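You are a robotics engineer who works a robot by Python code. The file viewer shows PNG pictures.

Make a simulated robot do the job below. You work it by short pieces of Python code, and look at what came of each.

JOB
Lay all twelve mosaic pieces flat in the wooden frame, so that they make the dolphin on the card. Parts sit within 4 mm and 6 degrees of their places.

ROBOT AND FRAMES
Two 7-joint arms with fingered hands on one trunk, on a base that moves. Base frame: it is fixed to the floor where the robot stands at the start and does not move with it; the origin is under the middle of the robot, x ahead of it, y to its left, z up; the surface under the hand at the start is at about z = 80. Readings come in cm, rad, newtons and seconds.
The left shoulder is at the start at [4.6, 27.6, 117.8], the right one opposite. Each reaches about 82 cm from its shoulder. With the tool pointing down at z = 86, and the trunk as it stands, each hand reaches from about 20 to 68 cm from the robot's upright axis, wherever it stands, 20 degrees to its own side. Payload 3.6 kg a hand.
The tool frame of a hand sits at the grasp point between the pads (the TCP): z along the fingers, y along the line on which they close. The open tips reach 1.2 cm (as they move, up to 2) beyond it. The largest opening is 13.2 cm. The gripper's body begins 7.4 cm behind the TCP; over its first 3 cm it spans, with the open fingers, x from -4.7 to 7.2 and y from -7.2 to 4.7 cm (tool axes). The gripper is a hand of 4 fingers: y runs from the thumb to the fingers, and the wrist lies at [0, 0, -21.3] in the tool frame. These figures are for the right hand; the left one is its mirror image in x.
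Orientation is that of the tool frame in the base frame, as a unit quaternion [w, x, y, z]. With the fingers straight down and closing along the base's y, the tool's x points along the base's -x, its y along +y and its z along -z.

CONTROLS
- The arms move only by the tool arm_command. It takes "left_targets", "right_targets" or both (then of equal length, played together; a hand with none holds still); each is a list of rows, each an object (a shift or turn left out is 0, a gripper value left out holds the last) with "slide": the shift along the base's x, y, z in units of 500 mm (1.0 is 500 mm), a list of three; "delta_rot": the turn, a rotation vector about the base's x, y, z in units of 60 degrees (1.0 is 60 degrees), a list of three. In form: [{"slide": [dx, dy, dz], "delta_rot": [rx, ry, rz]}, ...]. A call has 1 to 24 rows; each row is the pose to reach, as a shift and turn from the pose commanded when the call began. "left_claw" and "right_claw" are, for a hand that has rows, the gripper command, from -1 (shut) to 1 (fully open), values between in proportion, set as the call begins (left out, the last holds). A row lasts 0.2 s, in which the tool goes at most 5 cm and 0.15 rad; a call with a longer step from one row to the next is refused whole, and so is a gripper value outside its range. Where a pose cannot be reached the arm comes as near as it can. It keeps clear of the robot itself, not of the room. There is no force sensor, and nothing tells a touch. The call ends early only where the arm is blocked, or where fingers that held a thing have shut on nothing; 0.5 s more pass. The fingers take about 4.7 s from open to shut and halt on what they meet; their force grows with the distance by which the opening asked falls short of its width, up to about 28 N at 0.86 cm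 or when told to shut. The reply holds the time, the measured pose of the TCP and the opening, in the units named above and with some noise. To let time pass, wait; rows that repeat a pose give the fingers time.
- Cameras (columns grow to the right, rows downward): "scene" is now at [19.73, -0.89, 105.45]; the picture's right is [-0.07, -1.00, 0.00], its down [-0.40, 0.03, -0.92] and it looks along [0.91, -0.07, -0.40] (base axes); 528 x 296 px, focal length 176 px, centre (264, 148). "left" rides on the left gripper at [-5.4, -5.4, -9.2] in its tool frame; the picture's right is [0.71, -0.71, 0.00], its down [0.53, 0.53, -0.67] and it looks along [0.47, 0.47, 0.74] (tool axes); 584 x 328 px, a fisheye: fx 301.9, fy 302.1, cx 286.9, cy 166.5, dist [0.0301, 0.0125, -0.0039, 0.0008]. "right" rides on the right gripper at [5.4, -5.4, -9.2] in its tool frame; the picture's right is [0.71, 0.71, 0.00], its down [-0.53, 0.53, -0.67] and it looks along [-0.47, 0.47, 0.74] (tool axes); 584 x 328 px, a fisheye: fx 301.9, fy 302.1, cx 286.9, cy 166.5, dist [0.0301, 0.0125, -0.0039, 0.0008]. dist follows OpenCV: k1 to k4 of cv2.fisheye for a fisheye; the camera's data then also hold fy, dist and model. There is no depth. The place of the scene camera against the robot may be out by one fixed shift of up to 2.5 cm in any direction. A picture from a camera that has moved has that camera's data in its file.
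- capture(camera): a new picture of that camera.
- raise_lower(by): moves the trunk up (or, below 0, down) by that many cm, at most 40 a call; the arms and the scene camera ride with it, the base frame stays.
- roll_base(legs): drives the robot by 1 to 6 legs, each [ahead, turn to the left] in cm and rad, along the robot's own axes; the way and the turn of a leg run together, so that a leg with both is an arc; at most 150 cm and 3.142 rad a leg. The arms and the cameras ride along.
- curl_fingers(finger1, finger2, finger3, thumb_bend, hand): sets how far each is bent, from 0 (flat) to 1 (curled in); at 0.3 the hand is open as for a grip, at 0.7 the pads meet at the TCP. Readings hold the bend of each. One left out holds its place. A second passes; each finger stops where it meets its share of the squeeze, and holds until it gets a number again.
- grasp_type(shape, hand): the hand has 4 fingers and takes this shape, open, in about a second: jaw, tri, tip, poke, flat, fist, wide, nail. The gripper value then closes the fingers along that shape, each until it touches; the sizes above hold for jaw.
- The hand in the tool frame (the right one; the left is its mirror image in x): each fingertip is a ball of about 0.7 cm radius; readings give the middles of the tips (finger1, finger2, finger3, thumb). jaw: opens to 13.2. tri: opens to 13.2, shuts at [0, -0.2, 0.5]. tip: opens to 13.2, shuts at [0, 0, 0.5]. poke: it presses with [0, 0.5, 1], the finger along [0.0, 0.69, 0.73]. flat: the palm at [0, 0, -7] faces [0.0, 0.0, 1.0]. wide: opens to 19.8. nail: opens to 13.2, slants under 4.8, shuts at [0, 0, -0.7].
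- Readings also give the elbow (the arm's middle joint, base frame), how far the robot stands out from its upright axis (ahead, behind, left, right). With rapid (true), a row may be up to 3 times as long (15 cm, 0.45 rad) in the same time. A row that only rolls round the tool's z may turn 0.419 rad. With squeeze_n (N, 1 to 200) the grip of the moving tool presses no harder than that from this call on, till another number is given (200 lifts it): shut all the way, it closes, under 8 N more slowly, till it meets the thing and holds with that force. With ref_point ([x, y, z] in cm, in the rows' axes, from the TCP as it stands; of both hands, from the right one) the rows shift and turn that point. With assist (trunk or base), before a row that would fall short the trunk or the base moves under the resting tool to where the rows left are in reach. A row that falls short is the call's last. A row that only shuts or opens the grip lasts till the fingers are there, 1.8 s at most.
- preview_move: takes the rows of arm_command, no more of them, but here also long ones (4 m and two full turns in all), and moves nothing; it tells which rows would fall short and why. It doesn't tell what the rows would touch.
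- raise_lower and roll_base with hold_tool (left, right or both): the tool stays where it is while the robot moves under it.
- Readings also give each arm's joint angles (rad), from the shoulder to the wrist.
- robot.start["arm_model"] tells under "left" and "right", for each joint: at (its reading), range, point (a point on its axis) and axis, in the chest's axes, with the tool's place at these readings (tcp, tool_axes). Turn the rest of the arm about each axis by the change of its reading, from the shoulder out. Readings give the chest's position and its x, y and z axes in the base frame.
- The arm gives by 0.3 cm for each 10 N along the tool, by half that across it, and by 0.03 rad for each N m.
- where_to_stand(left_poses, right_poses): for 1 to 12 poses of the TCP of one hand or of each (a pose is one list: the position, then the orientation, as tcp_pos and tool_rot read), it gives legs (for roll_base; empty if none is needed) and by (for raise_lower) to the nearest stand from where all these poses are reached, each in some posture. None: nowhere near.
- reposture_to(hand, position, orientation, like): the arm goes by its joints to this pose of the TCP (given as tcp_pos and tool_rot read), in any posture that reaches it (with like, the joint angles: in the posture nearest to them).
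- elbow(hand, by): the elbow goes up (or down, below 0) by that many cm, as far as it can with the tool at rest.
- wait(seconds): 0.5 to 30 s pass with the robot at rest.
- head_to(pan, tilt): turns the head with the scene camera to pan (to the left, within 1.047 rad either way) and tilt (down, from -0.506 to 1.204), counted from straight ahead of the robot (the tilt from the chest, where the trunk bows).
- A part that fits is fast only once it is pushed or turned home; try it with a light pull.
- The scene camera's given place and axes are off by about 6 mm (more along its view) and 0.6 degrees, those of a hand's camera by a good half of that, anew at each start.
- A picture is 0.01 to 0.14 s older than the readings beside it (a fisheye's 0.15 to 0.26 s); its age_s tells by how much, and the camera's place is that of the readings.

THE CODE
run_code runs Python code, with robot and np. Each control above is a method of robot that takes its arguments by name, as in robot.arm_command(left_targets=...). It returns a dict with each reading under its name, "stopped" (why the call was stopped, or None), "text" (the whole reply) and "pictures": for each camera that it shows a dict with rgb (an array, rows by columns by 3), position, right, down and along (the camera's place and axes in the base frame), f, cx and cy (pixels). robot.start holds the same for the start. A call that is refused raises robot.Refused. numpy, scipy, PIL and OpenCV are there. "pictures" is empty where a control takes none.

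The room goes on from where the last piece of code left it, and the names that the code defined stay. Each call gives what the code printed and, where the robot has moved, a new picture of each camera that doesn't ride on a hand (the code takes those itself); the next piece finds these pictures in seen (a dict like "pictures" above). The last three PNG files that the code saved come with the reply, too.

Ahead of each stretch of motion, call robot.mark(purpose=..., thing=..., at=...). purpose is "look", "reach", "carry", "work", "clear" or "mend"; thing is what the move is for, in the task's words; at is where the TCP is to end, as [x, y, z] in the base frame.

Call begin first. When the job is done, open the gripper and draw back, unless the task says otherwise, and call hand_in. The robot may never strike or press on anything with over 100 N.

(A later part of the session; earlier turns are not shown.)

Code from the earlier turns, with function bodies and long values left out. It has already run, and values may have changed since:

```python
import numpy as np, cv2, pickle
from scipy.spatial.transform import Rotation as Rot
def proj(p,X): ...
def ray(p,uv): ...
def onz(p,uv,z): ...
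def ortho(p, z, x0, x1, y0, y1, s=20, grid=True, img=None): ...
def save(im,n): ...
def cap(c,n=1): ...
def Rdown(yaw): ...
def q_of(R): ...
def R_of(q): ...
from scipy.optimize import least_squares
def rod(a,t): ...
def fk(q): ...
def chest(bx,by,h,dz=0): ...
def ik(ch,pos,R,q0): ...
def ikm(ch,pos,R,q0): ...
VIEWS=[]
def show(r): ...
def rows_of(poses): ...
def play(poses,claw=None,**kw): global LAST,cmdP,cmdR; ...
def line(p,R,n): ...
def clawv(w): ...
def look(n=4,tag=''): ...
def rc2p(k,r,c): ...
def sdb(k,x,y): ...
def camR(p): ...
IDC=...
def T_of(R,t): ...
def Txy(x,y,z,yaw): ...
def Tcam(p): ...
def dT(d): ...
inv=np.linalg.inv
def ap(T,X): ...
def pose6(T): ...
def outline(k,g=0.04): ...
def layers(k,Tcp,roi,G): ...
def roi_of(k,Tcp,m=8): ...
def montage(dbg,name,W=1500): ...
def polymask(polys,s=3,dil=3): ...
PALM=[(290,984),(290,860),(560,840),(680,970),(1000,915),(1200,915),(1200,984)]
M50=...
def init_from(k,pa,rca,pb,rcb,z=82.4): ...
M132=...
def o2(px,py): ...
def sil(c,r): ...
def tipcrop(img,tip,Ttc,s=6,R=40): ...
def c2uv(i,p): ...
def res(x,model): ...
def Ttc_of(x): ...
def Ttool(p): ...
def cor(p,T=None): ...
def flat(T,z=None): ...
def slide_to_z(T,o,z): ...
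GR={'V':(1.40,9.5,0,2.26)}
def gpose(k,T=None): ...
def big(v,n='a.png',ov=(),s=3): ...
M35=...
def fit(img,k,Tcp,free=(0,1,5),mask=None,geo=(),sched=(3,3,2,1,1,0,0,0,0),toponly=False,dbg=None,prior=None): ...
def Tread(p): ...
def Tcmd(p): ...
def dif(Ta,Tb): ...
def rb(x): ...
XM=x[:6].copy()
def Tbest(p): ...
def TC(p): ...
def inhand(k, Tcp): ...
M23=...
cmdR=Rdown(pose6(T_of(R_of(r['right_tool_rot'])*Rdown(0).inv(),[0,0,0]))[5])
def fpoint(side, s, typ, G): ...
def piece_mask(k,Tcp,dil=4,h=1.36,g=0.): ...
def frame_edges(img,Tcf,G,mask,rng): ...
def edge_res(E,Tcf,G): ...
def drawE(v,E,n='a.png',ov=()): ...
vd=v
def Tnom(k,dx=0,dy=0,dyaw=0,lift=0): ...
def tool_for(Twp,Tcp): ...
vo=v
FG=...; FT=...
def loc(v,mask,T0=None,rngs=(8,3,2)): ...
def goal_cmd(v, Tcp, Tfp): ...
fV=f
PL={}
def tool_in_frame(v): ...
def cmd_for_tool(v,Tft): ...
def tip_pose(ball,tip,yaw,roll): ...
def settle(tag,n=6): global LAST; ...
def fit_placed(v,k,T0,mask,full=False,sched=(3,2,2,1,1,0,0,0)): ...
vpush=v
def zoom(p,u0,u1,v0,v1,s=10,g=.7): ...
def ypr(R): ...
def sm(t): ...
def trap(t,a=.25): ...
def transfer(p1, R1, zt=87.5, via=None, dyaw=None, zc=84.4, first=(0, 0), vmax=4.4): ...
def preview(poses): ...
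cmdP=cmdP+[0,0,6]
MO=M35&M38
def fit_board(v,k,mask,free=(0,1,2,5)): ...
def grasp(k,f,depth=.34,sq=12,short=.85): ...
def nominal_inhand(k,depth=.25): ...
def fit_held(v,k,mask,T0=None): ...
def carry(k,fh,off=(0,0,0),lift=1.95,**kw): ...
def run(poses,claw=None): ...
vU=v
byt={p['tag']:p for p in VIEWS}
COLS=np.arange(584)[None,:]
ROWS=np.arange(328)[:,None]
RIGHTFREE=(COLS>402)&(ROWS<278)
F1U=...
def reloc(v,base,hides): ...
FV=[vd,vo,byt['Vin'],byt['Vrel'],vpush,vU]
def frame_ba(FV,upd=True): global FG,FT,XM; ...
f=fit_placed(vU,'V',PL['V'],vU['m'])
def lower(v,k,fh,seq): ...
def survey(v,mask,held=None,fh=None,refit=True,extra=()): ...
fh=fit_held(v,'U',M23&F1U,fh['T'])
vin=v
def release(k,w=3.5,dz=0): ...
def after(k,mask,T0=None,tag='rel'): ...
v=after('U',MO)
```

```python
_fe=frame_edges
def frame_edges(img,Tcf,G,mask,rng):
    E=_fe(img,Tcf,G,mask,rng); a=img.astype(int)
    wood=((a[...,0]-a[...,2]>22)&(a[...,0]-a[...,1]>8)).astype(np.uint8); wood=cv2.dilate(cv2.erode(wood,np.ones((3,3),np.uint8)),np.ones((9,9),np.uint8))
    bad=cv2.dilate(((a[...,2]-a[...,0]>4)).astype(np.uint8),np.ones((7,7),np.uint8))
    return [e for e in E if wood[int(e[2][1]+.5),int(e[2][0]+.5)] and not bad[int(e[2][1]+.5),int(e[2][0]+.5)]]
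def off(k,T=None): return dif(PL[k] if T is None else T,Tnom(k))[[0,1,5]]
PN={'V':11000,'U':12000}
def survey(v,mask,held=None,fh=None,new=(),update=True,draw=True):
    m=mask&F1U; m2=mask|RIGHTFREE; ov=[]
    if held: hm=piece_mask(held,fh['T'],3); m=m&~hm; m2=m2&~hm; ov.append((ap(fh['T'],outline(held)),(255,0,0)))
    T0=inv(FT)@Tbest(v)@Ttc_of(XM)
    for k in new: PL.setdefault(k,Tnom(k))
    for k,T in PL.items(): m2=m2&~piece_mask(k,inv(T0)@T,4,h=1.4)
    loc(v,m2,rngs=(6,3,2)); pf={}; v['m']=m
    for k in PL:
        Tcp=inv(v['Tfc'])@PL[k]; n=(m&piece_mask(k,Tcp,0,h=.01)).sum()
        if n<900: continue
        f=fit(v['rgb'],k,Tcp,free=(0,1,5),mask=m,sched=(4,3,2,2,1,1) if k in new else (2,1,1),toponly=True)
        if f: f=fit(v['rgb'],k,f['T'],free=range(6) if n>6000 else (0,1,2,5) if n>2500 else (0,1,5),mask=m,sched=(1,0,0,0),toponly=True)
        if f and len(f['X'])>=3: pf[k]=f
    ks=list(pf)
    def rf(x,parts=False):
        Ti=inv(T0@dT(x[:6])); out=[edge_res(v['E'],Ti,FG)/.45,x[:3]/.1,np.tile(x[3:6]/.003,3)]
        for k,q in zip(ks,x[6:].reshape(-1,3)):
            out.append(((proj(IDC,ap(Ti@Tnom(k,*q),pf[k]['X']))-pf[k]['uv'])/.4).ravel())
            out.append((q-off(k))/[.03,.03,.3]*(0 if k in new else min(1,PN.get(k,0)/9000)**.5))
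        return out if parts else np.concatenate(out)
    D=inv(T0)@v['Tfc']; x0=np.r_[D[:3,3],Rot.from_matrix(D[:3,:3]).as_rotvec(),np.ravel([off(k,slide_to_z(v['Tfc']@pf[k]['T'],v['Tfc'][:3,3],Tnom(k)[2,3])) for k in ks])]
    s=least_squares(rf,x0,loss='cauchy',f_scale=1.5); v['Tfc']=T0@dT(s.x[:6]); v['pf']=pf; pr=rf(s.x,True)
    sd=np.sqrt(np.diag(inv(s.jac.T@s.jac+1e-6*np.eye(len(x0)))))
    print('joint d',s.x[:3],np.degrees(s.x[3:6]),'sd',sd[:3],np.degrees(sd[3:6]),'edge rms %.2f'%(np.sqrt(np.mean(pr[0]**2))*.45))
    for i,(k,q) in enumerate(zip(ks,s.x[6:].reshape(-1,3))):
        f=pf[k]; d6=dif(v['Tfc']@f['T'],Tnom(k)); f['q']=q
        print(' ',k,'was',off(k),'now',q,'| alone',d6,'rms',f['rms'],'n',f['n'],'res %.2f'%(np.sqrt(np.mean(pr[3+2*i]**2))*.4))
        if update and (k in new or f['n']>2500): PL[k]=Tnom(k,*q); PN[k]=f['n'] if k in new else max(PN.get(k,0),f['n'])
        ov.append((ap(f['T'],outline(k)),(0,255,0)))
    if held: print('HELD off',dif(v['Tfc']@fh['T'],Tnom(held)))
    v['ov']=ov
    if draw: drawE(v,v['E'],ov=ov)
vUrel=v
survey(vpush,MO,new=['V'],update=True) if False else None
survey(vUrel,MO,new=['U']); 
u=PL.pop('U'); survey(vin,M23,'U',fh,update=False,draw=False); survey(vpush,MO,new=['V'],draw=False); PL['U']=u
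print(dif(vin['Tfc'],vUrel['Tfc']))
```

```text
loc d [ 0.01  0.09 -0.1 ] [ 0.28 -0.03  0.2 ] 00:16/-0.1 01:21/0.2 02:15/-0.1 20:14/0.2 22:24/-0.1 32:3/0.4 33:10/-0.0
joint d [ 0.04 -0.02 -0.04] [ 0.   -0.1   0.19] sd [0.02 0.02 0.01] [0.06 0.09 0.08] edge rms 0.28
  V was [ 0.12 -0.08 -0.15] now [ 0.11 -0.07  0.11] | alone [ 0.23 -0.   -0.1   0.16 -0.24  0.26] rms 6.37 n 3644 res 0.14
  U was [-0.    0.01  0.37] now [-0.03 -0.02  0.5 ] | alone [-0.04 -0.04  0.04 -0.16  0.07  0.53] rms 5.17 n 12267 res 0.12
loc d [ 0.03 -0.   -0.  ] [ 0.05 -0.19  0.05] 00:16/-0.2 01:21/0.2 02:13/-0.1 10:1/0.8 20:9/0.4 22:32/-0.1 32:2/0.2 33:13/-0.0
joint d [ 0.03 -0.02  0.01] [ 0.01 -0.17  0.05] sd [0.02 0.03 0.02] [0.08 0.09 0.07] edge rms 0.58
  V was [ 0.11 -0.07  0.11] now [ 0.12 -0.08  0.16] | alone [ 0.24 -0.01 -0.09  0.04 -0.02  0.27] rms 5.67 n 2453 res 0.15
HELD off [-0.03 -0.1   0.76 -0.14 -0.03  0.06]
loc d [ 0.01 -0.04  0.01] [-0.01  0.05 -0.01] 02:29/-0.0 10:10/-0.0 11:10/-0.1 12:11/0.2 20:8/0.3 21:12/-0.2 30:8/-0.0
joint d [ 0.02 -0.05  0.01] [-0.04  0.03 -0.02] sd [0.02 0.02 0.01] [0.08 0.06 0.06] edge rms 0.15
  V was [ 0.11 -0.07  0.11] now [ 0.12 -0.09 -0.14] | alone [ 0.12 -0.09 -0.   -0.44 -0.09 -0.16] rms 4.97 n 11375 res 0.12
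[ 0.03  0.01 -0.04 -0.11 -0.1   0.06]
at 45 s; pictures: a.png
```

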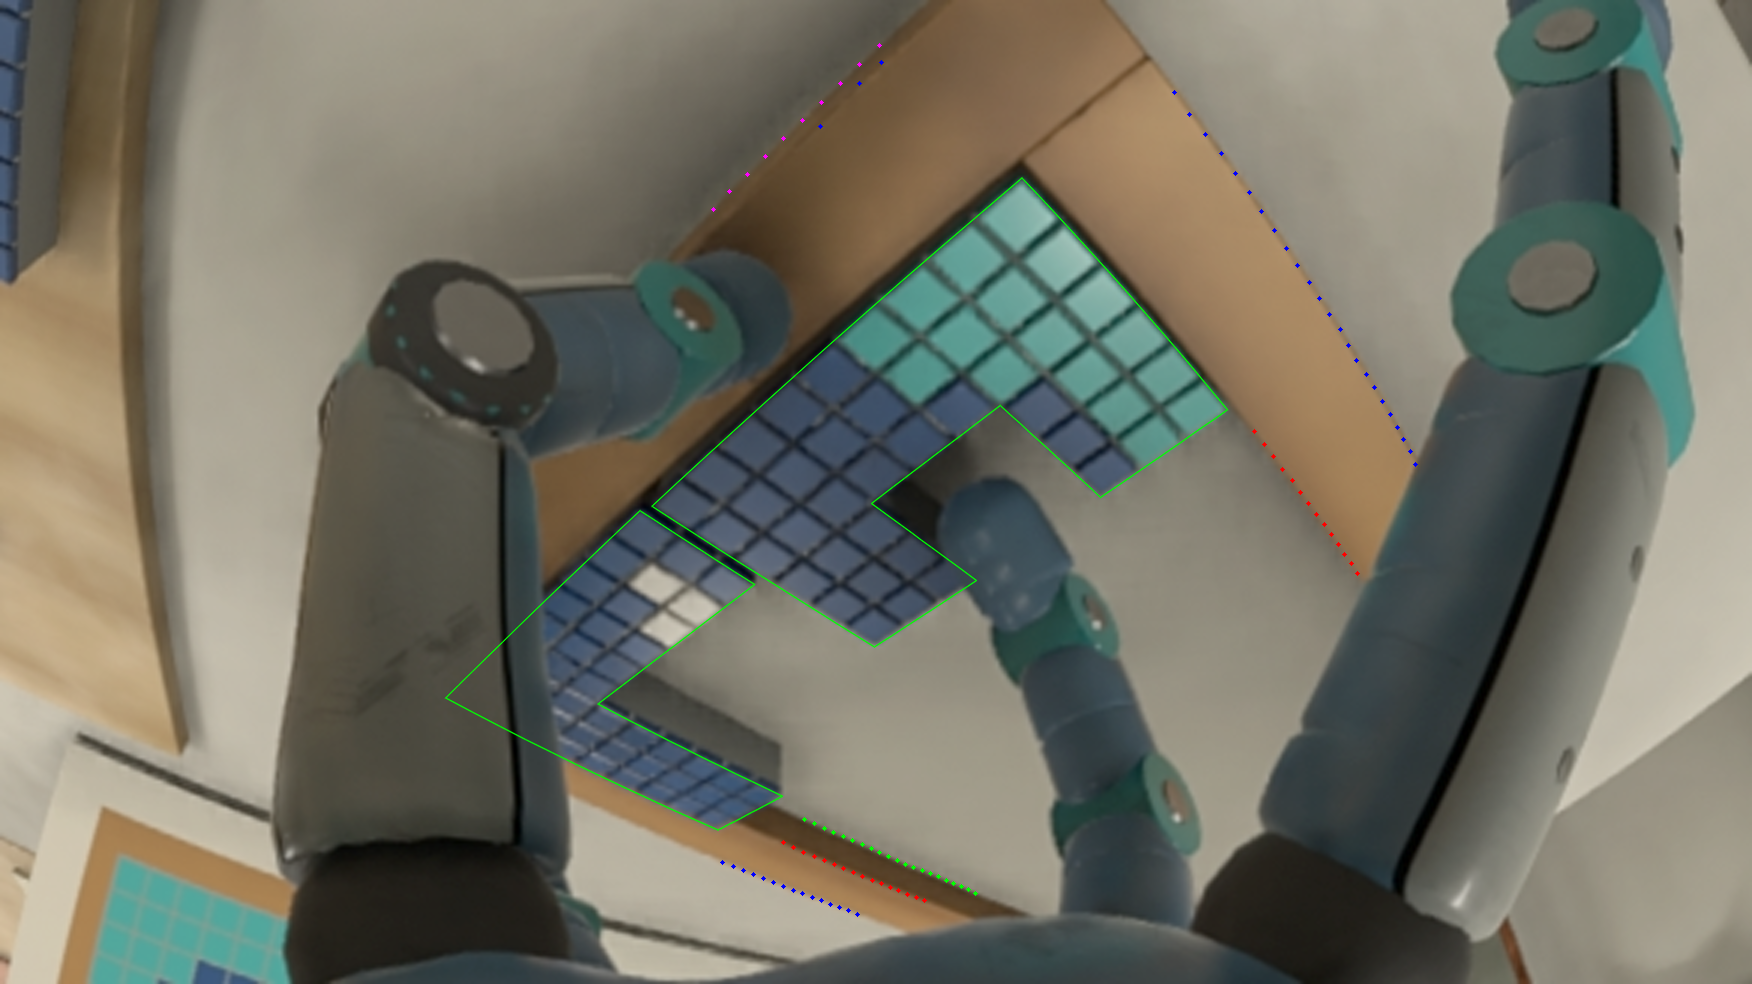

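```python
GR['Z']=(3.5,7.5,-90,7.08)
def reach(k,w,z=84.5,go=True,**kw):
    g,yaw=gpose(k); poses=transfer([g[0],g[1],z],Rdown(yaw),**kw); print(g,yaw)
    r=preview(poses+[(np.r_[g[:2],82.3],Rdown(yaw))])
    if not go: return
    assert 'every row is in reach' in r['text']
    robot.mark(purpose='reach',thing=k+'-shaped mosaic piece',at=[g[0],g[1],82.35])
    r=run(poses,claw=clawv(w)); print('elbow',r['right_elbow'])
    return settle(k+'pre')
v=reach('Z',8.0,zt=87)
f=fit_board(v,'Z',M50&M132&F1U)
big(v,ov=[(ap(f['T'],outline('Z')),(255,0,0))])
S=cap('scene',3); save(cv2.resize(S['rgb'][70:160,320:450],None,fx=8,fy=8,interpolation=cv2.INTER_CUBIC),'b.png')
```

```text
[ 55.47 -23.11  82.  ] -14.798658705510618
14 rows; preview: every row is in reach
right fingertips at the last pose, as now bent (base frame): [[46.1, -20.7, 83.3], [56.0, -20.9, 81.9], [64.7, -25.6, 83.2], [54.8, -25.4, 81.8]]
t 48.5 stop None tcp [55.29, -23.08, 84.48] cmd [ 55.47 -23.11  84.5 ] rpy [  0.31   0.27 -14.82] w 7.93 
  tips [[9.62, 0.01, -1.04], [-0.08, 4.78, 0.54], [-9.57, -0.07, -0.9], [-0.01, -4.61, 0.49]] q [-0.257, 1.745, -0.733, 1.735, 1.658, -0.574, -0.798]
elbow [39.93, -28.83, 130.09]
Z moved [ 0.06  0.04 -0.08  0.   -0.    0.16] inhand [ 0.08  0.07 -2.56 -0.19  0.19  0.14] rms 5.7 n 12404
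at 49 s; pictures: scene, a.png, b.png
```

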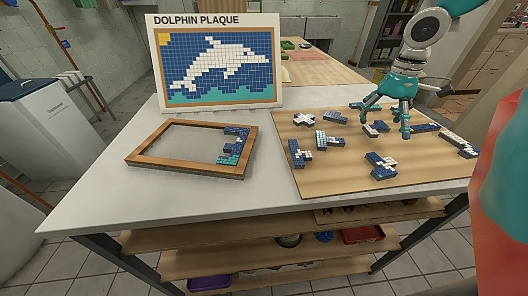

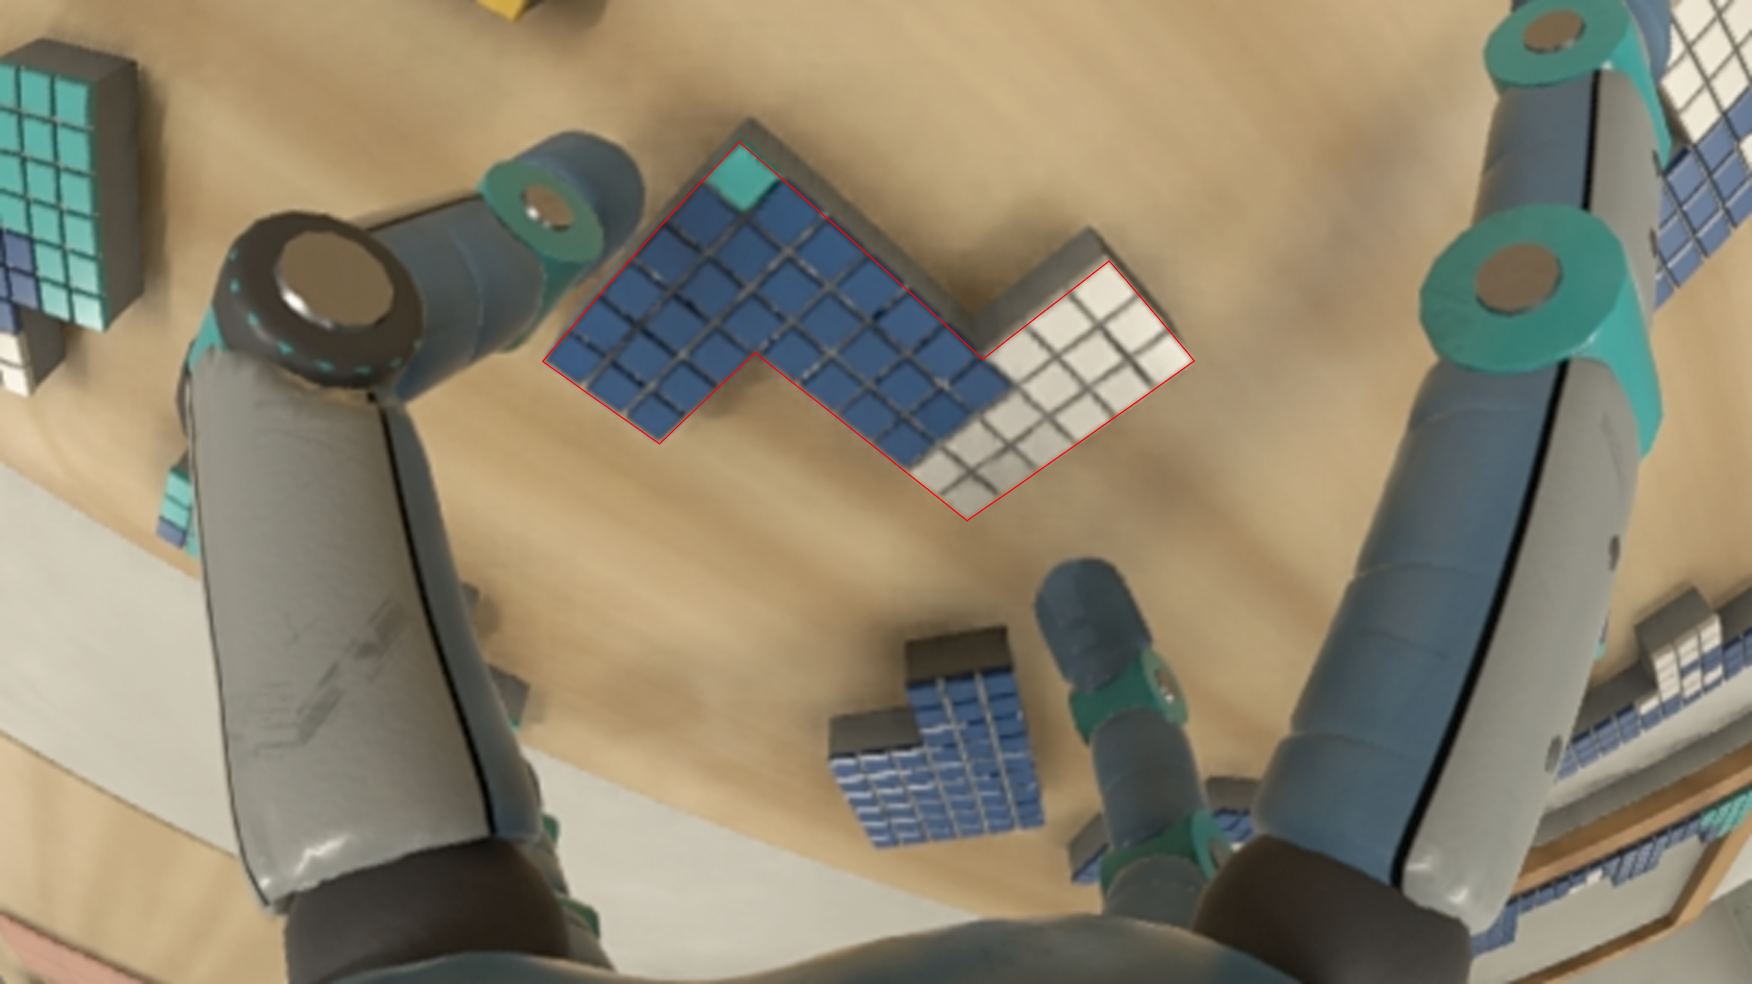

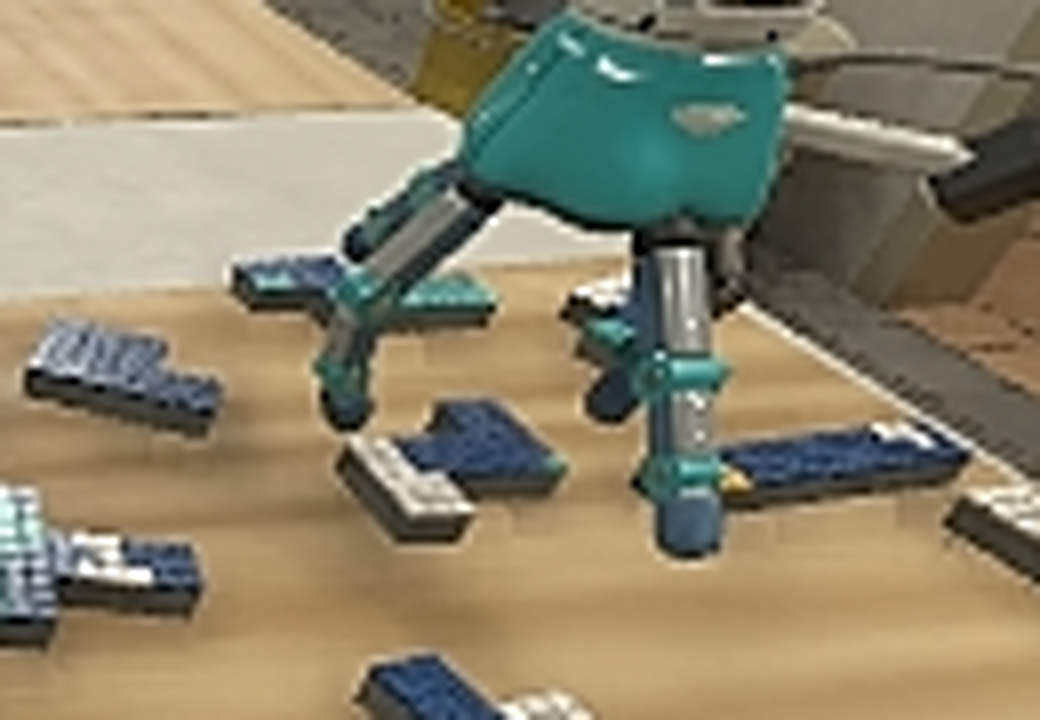

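```python
M80=polymask([PALM,[(232,860),(180,370),(215,270),(290,207),(360,222),(480,185),(520,150),(580,128),(625,145),(648,190),(610,260),(525,350),(415,405),(480,590),(535,690),(540,790),(605,920),(610,984),(290,984)],[(1032,600),(1055,562),(1105,556),(1130,590),(1185,690),(1215,820),(1230,860),(1200,930),(1098,930),(1100,820),(1068,700)]])&F1U
r=grasp('Z',f,depth=.3)
v=look(6,'Zgrip'); fh=fit_held(v,'Z',M80&M50)
big(v,ov=[(ap(fh['T'],outline('Z')),(255,0,0))])
```

```text
t 49.8 stop None tcp [55.38, -23.06, 82.34] cmd [ 55.57 -23.06  82.24] rpy [  0.3    0.39 -14.82] w 7.93 
  tips [[9.62, 0.01, -1.04], [-0.08, 4.78, 0.54], [-9.57, -0.07, -0.9], [-0.01, -4.61, 0.49]] q [-0.227, 1.663, -0.745, 1.682, 1.593, -0.599, -0.785]
t 51.3 stop None tcp [55.4, -23.06, 82.36] cmd [ 55.57 -23.06  82.24] rpy [  0.3    0.39 -14.82] w 6.57 
  tips [[8.55, 0.07, 0.07], [0.04, 3.97, 0.48], [-8.56, 0.03, -0.07], [0.04, -3.85, 0.47]] q [-0.227, 1.663, -0.745, 1.682, 1.592, -0.599, -0.784]
Z held [ 0.05  0.13 -0.32  0.05 -0.06  0.2 ] 5.32 10746
at 51 s; pictures: scene, a.png
```

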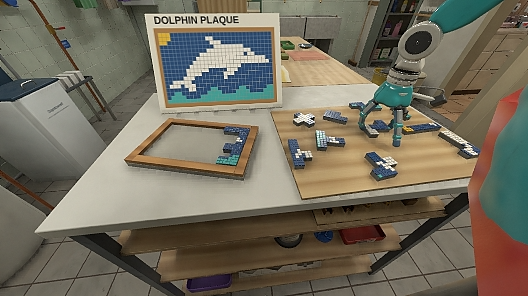

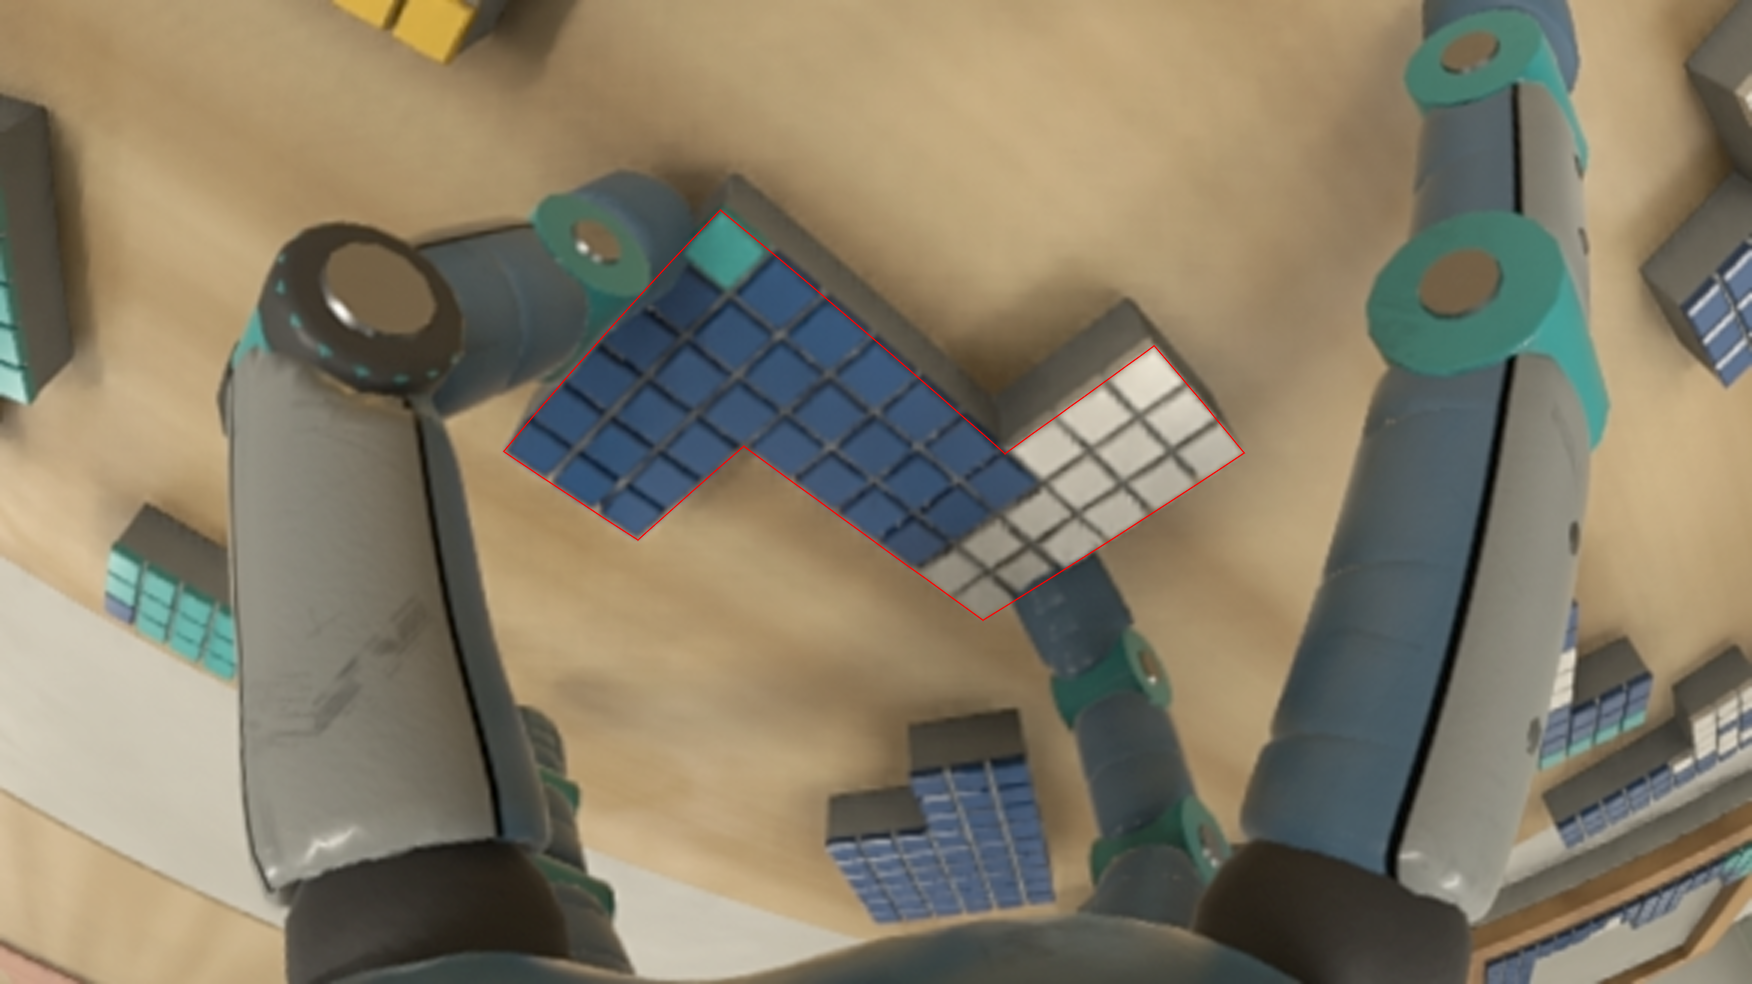

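```python
M66=polymask([PALM,[(250,860),(217,390),(260,290),(330,220),(410,240),(530,215),(560,190),(630,168),(675,185),(697,225),(650,300),(560,380),(450,420),(520,700),(560,730),(582,800),(615,900),(640,984),(290,984)],[(1010,600),(1090,548),(1130,610),(1172,680),(1200,800),(1230,850),(1200,930),(1090,930),(1088,830),(1050,690)]])&F1U
robot.mark(purpose='carry',thing='Z-shaped mosaic piece',at=list(tool_for(FT@Tnom('Z'),fh['T'])[0]))
r=robot.curl_fingers(finger1=0.05,finger3=0.05,hand='right'); LAST=r; show(r); print(r['right_bend'],r['right_shape'])
v=look(6,'Zgrip2'); fh=fit_held(v,'Z',M66,fh['T'])
big(v,ov=[(ap(fh['T'],outline('Z')),(255,0,0))])
```

```text
t 52.3 stop None tcp [55.41, -23.05, 82.36] cmd [ 55.57 -23.06  82.24] rpy [  0.31   0.27 -14.82] w 8.47 
  tips [[9.14, -0.12, -0.52], [0.04, 3.97, 0.48], [-9.08, -0.01, -0.44], [0.04, -3.85, 0.47]] q [-0.227, 1.663, -0.745, 1.682, 1.592, -0.599, -0.784]
[0.11, 0.5, 0.11, 0.51] fingers
Z held [ 0.04  0.14 -0.33 -0.12  0.16  0.07] 5.37 13535
at 52 s; pictures: scene, a.png
```

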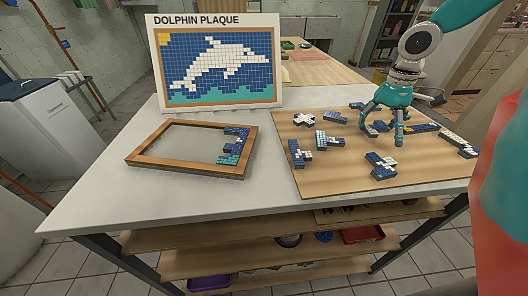

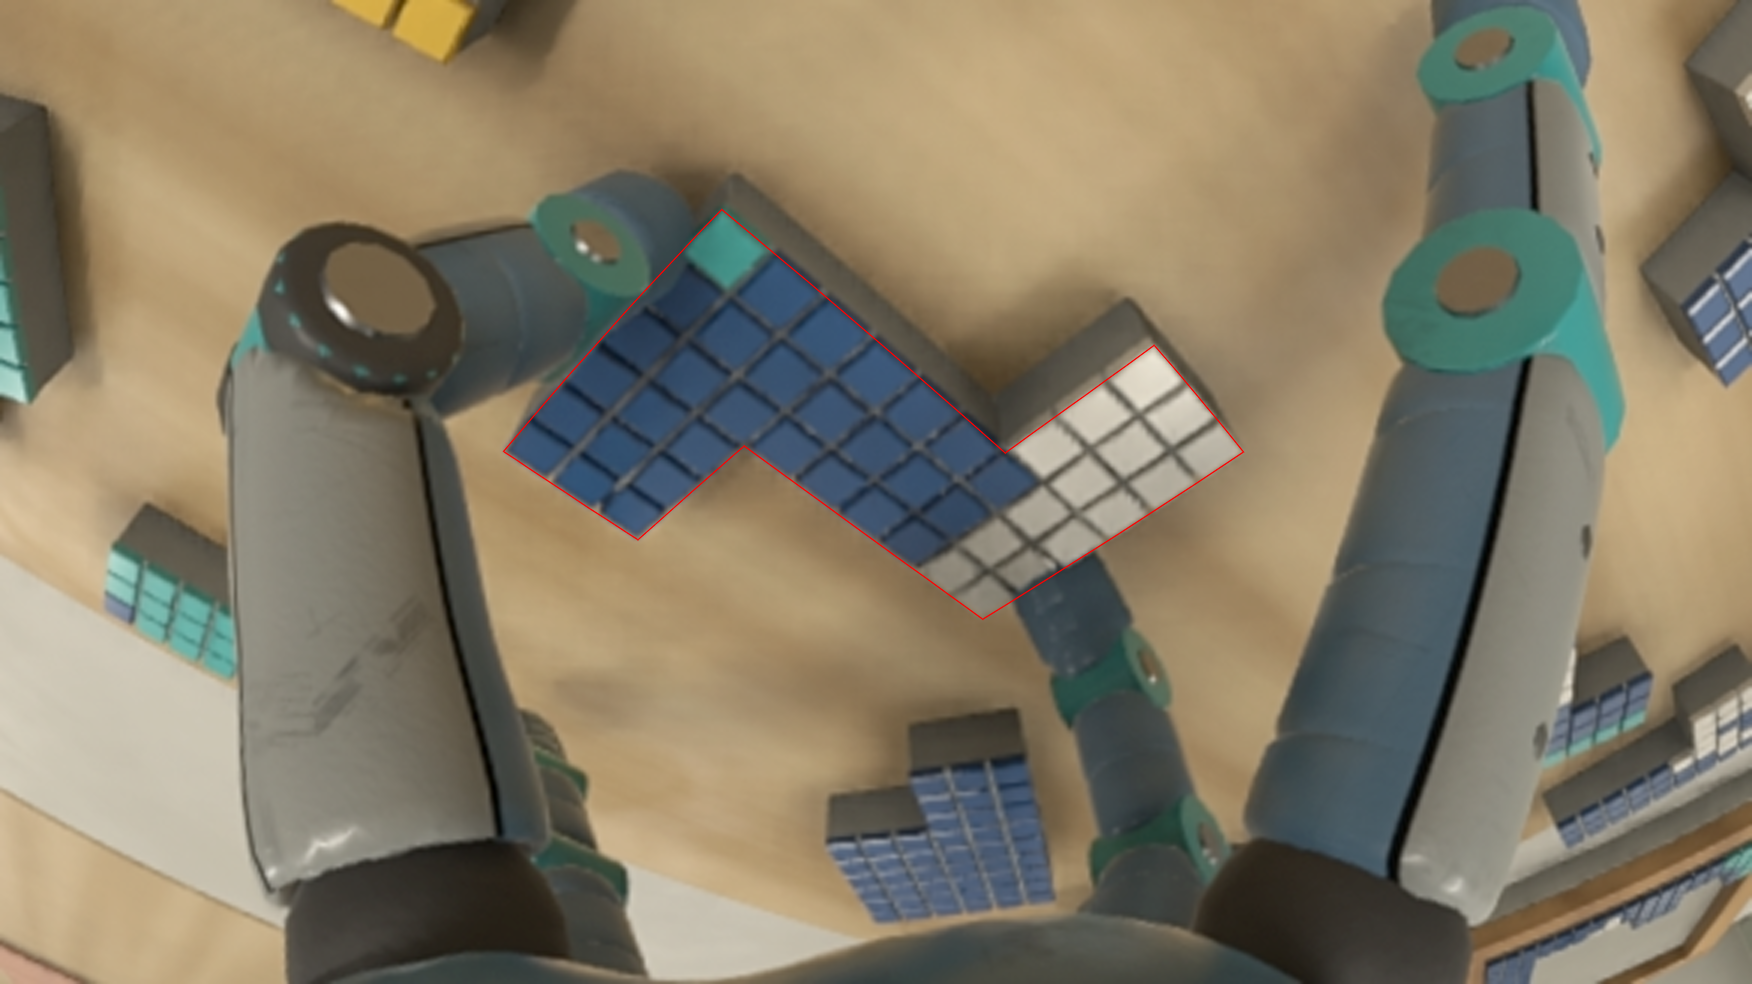

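```python
carry('Z',fh,off=(0,.3,0),zt=87)
v=settle('Zover'); show(LAST); print(LAST['right_shape']); fh=fit_held(v,'Z',M66,fh['T']); survey(v,M66,'Z',fh)
```

```text
18 rows; preview: every row is in reach
right fingertips at the last pose, as now bent (base frame): [[64.6, 30.0, 85.3], [64.0, 20.0, 84.3], [56.3, 13.8, 85.2], [57.0, 23.6, 84.2]]
t 56.3 stop None tcp [60.43, 21.94, 84.71] cmd [60.54 21.88 84.69] rpy [   0.36    0.59 -117.17] w 8.54 
  tips [[9.12, 0.1, -0.64], [0.04, 3.97, 0.48], [-9.08, -0.01, -0.44], [0.04, -3.85, 0.47]] q [0.621, 0.665, -0.768, 1.564, 0.888, -1.573, 1.749]
t 56.8 stop None tcp [60.43, 21.92, 84.71] cmd [60.54 21.88 84.69] rpy [   0.36    0.59 -117.07] w 8.54 
  tips [[9.12, 0.1, -0.64], [0.04, 3.97, 0.48], [-9.08, -0.01, -0.44], [0.04, -3.85, 0.47]] q [0.62, 0.665, -0.768, 1.566, 0.888, -1.571, 1.747]
fingers
Z held [ 0.04  0.13 -0.33 -0.41  0.07 -0.1 ] 5.06 13592
loc d [ 0.01 -0.12 -0.08] [-0.12  0.06  0.  ] 00:16/-0.3 01:20/0.3 02:20/-0.1 22:9/-0.0 32:27/-0.0
joint d [ 0.02 -0.12 -0.09] [-0.12  0.03  0.01] sd [0.03 0.03 0.01] [0.07 0.09 0.05] edge rms 0.29
  V was [ 0.12 -0.09 -0.14] now [ 0.11 -0.07  0.1 ] | alone [ 0.13 -0.09 -0.02 -0.02  0.01  0.16] rms 4.57 n 3626 res 0.07
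  U was [-0.03 -0.02  0.5 ] now [-0.02 -0.04  0.5 ] | alone [-0.02 -0.04  0.   -0.02  0.01  0.54] rms 6.72 n 2020 res 0.03
HELD off [-0.12  0.4   1.96 -0.06 -0.31 -0.09]
at 57 s; pictures: scene, a.png
```

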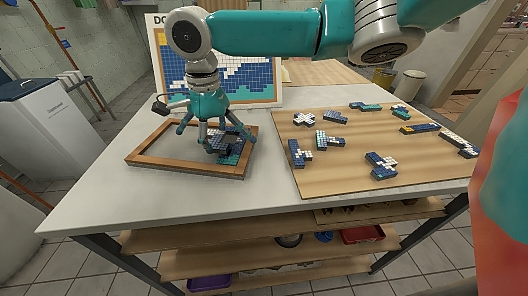

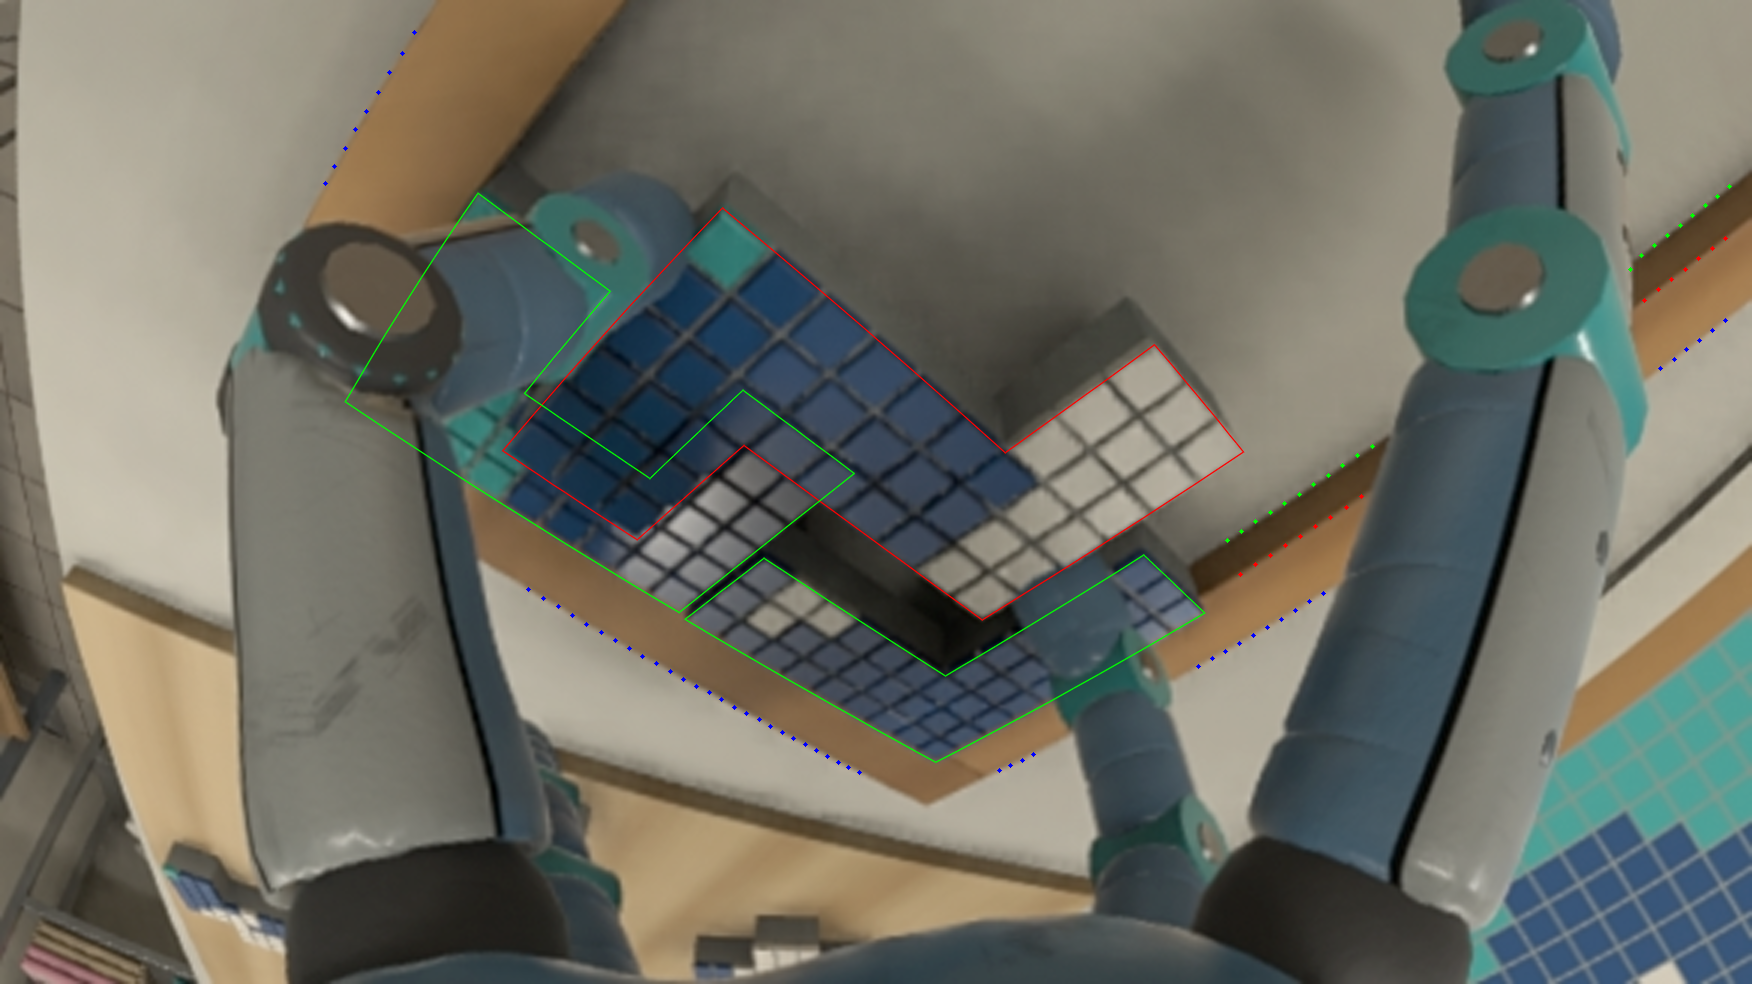

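```python
lower(v,'Z',fh,[(-.04,.25,0,1.75),(-.04,.2,0,1.3),(-.04,.2,0,.5),(-.04,.12,0,.12),(-.04,-.06,0,.04)])
v=settle('Zin'); fh=fit_held(v,'Z',M66,fh['T']); survey(v,M66,'Z',fh); vin=v
```

```text
t 58.1 stop None tcp [60.41, 21.42, 82.85] cmd [60.41 21.43 82.77] rpy [  -0.08    0.32 -116.91] w 8.54 
  tips [[9.12, 0.1, -0.64], [0.04, 3.97, 0.48], [-9.08, -0.01, -0.44], [0.04, -3.85, 0.47]] q [0.597, 0.654, -0.775, 1.524, 0.876, -1.527, 1.721]
Z held [ 0.04  0.13 -0.33 -0.51  0.14 -0.17] 4.57 13605
loc d [-0.03 -0.12 -0.05] [-0.08  0.04 -0.05] 00:10/-0.3 01:12/0.4 02:15/-0.0 22:14/0.0 32:25/-0.0
joint d [-0.01 -0.13 -0.06] [-0.09  0.01 -0.05] sd [0.03 0.02 0.01] [0.07 0.08 0.05] edge rms 0.23
  V was [ 0.11 -0.07  0.1 ] now [ 0.11 -0.08 -0.03] | alone [ 0.12 -0.09 -0.01 -0.03  0.02 -0.08] rms 5.73 n 3880 res 0.04
  U was [-0.03 -0.02  0.5 ] now [-0.02 -0.04  0.42] | alone [-0.01 -0.06 -0.02 -0.03  0.02  0.39] rms 6.0 n 4737 res 0.05
HELD off [-0.01 -0.06  0.03 -0.25  0.25 -0.11]
at 59 s; pictures: scene, a.png
```

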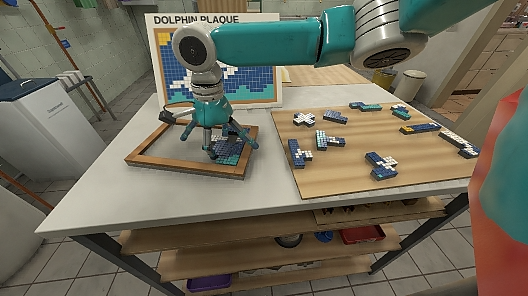

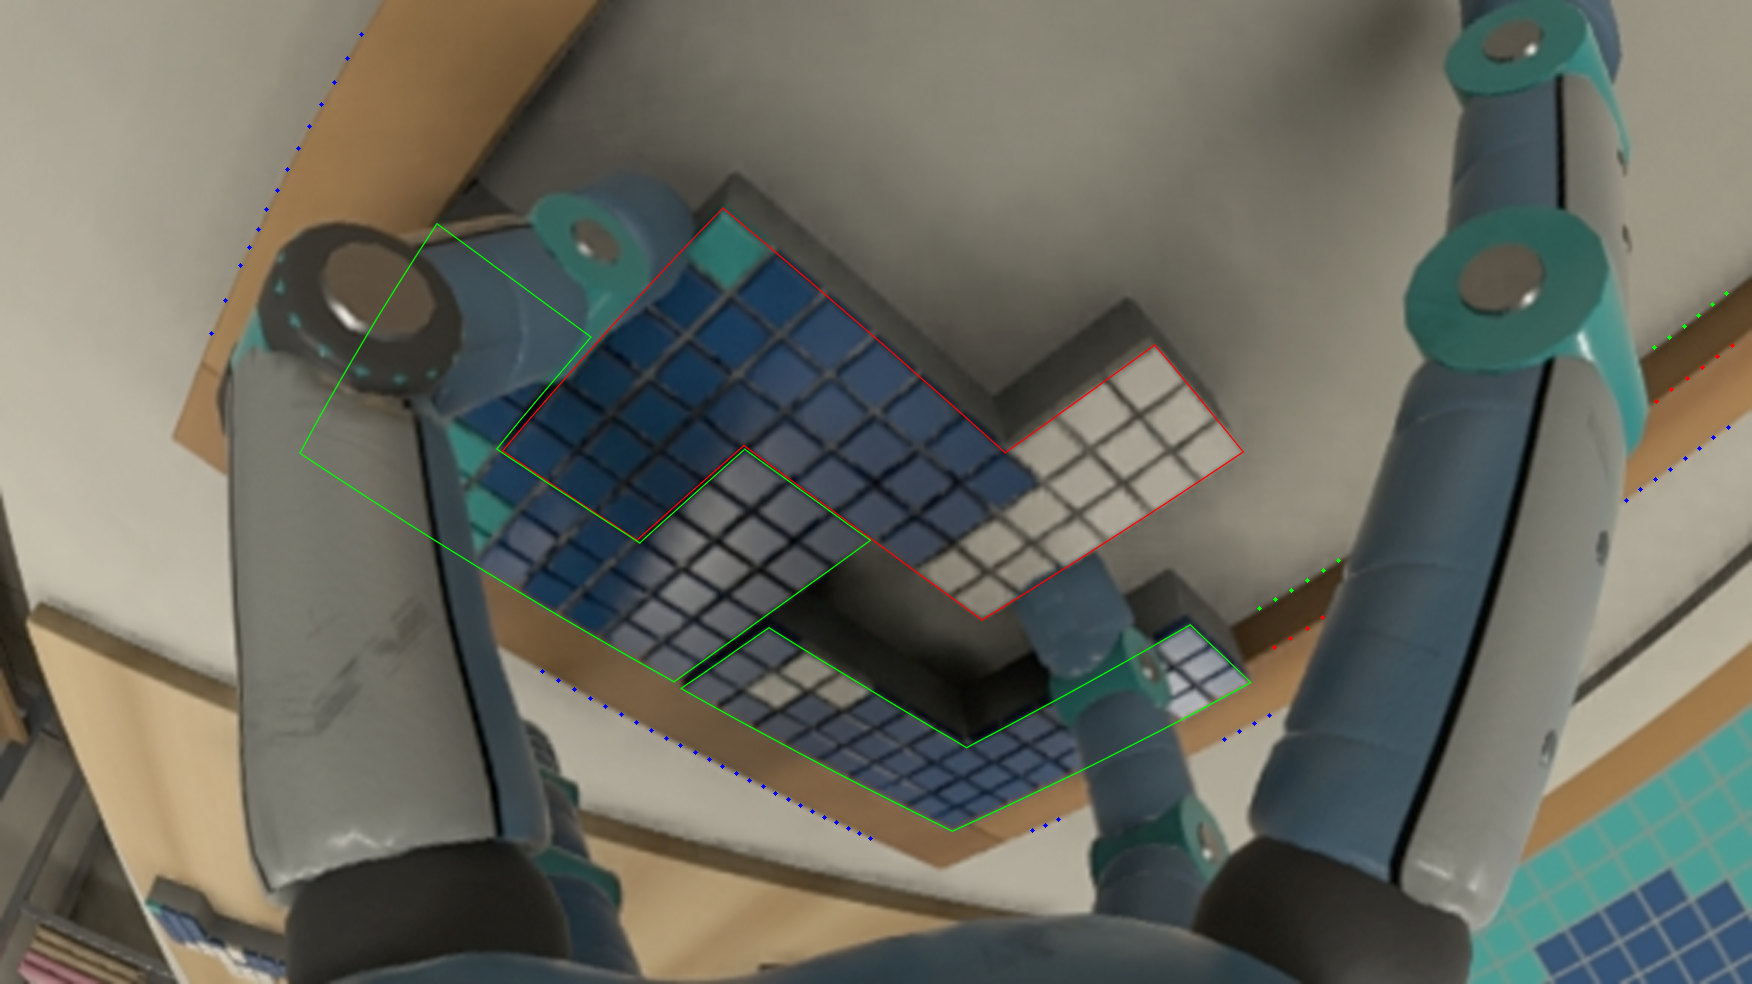

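```python
robot.mark(purpose='clear',thing='Z-shaped mosaic piece',at=list(cmdP))
r=robot.curl_fingers(finger2=0.46,thumb_bend=0.465,hand='right'); LAST=r; show(r); print(r['right_bend'])
v=after('Z',M66&M80) if False else settle('Zrel')
show(LAST); survey(v,M66&M80,new=['Z'])
```

```text
t 59.9 stop None tcp [60.43, 21.4, 82.89] cmd [60.41 21.43 82.77] rpy [  -0.08    0.32 -117.07] w 9.5 
  tips [[9.77, 0.01, -1.16], [-0.04, 4.75, 0.55], [-9.59, -0.03, -0.94], [-0.01, -4.58, 0.47]] q [0.599, 0.654, -0.775, 1.524, 0.878, -1.529, 1.721]
[0.0, 0.46, 0.05, 0.46]
t 60.4 stop None tcp [60.42, 21.4, 82.89] cmd [60.41 21.43 82.77] rpy [  -0.08    0.32 -117.07] w 9.74 
  tips [[10.09, 0.02, -1.44], [-0.04, 4.75, 0.55], [-9.92, -0.04, -1.2], [-0.01, -4.58, 0.47]] q [0.599, 0.654, -0.775, 1.524, 0.878, -1.529, 1.721]
loc d [-0.02 -0.09 -0.06] [-0.01  0.02 -0.06] 00:8/-0.3 01:11/0.4 02:9/-0.1 22:7/-0.0 32:23/0.0
joint d [-0.01 -0.09 -0.07] [-0.02  0.01 -0.06] sd [0.03 0.02 0.01] [0.06 0.08 0.05] edge rms 0.26
  V was [ 0.11 -0.08 -0.03] now [ 0.11 -0.08 -0.01] | alone [ 0.13 -0.1  -0.01 -0.02  0.    0.  ] rms 6.07 n 3812 res 0.05
  U was [-0.02 -0.04  0.42] now [-0.01 -0.05  0.39] | alone [-0.   -0.07 -0.03 -0.02  0.    0.36] rms 6.71 n 5542 res 0.07
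  Z was [0. 0. 0.] now [-0.13 -0.07  0.13] | alone [-0.13 -0.07  0.   -0.21 -0.03  0.09] rms 4.83 n 13509 res 0.05
at 60 s; pictures: scene, a.png
```

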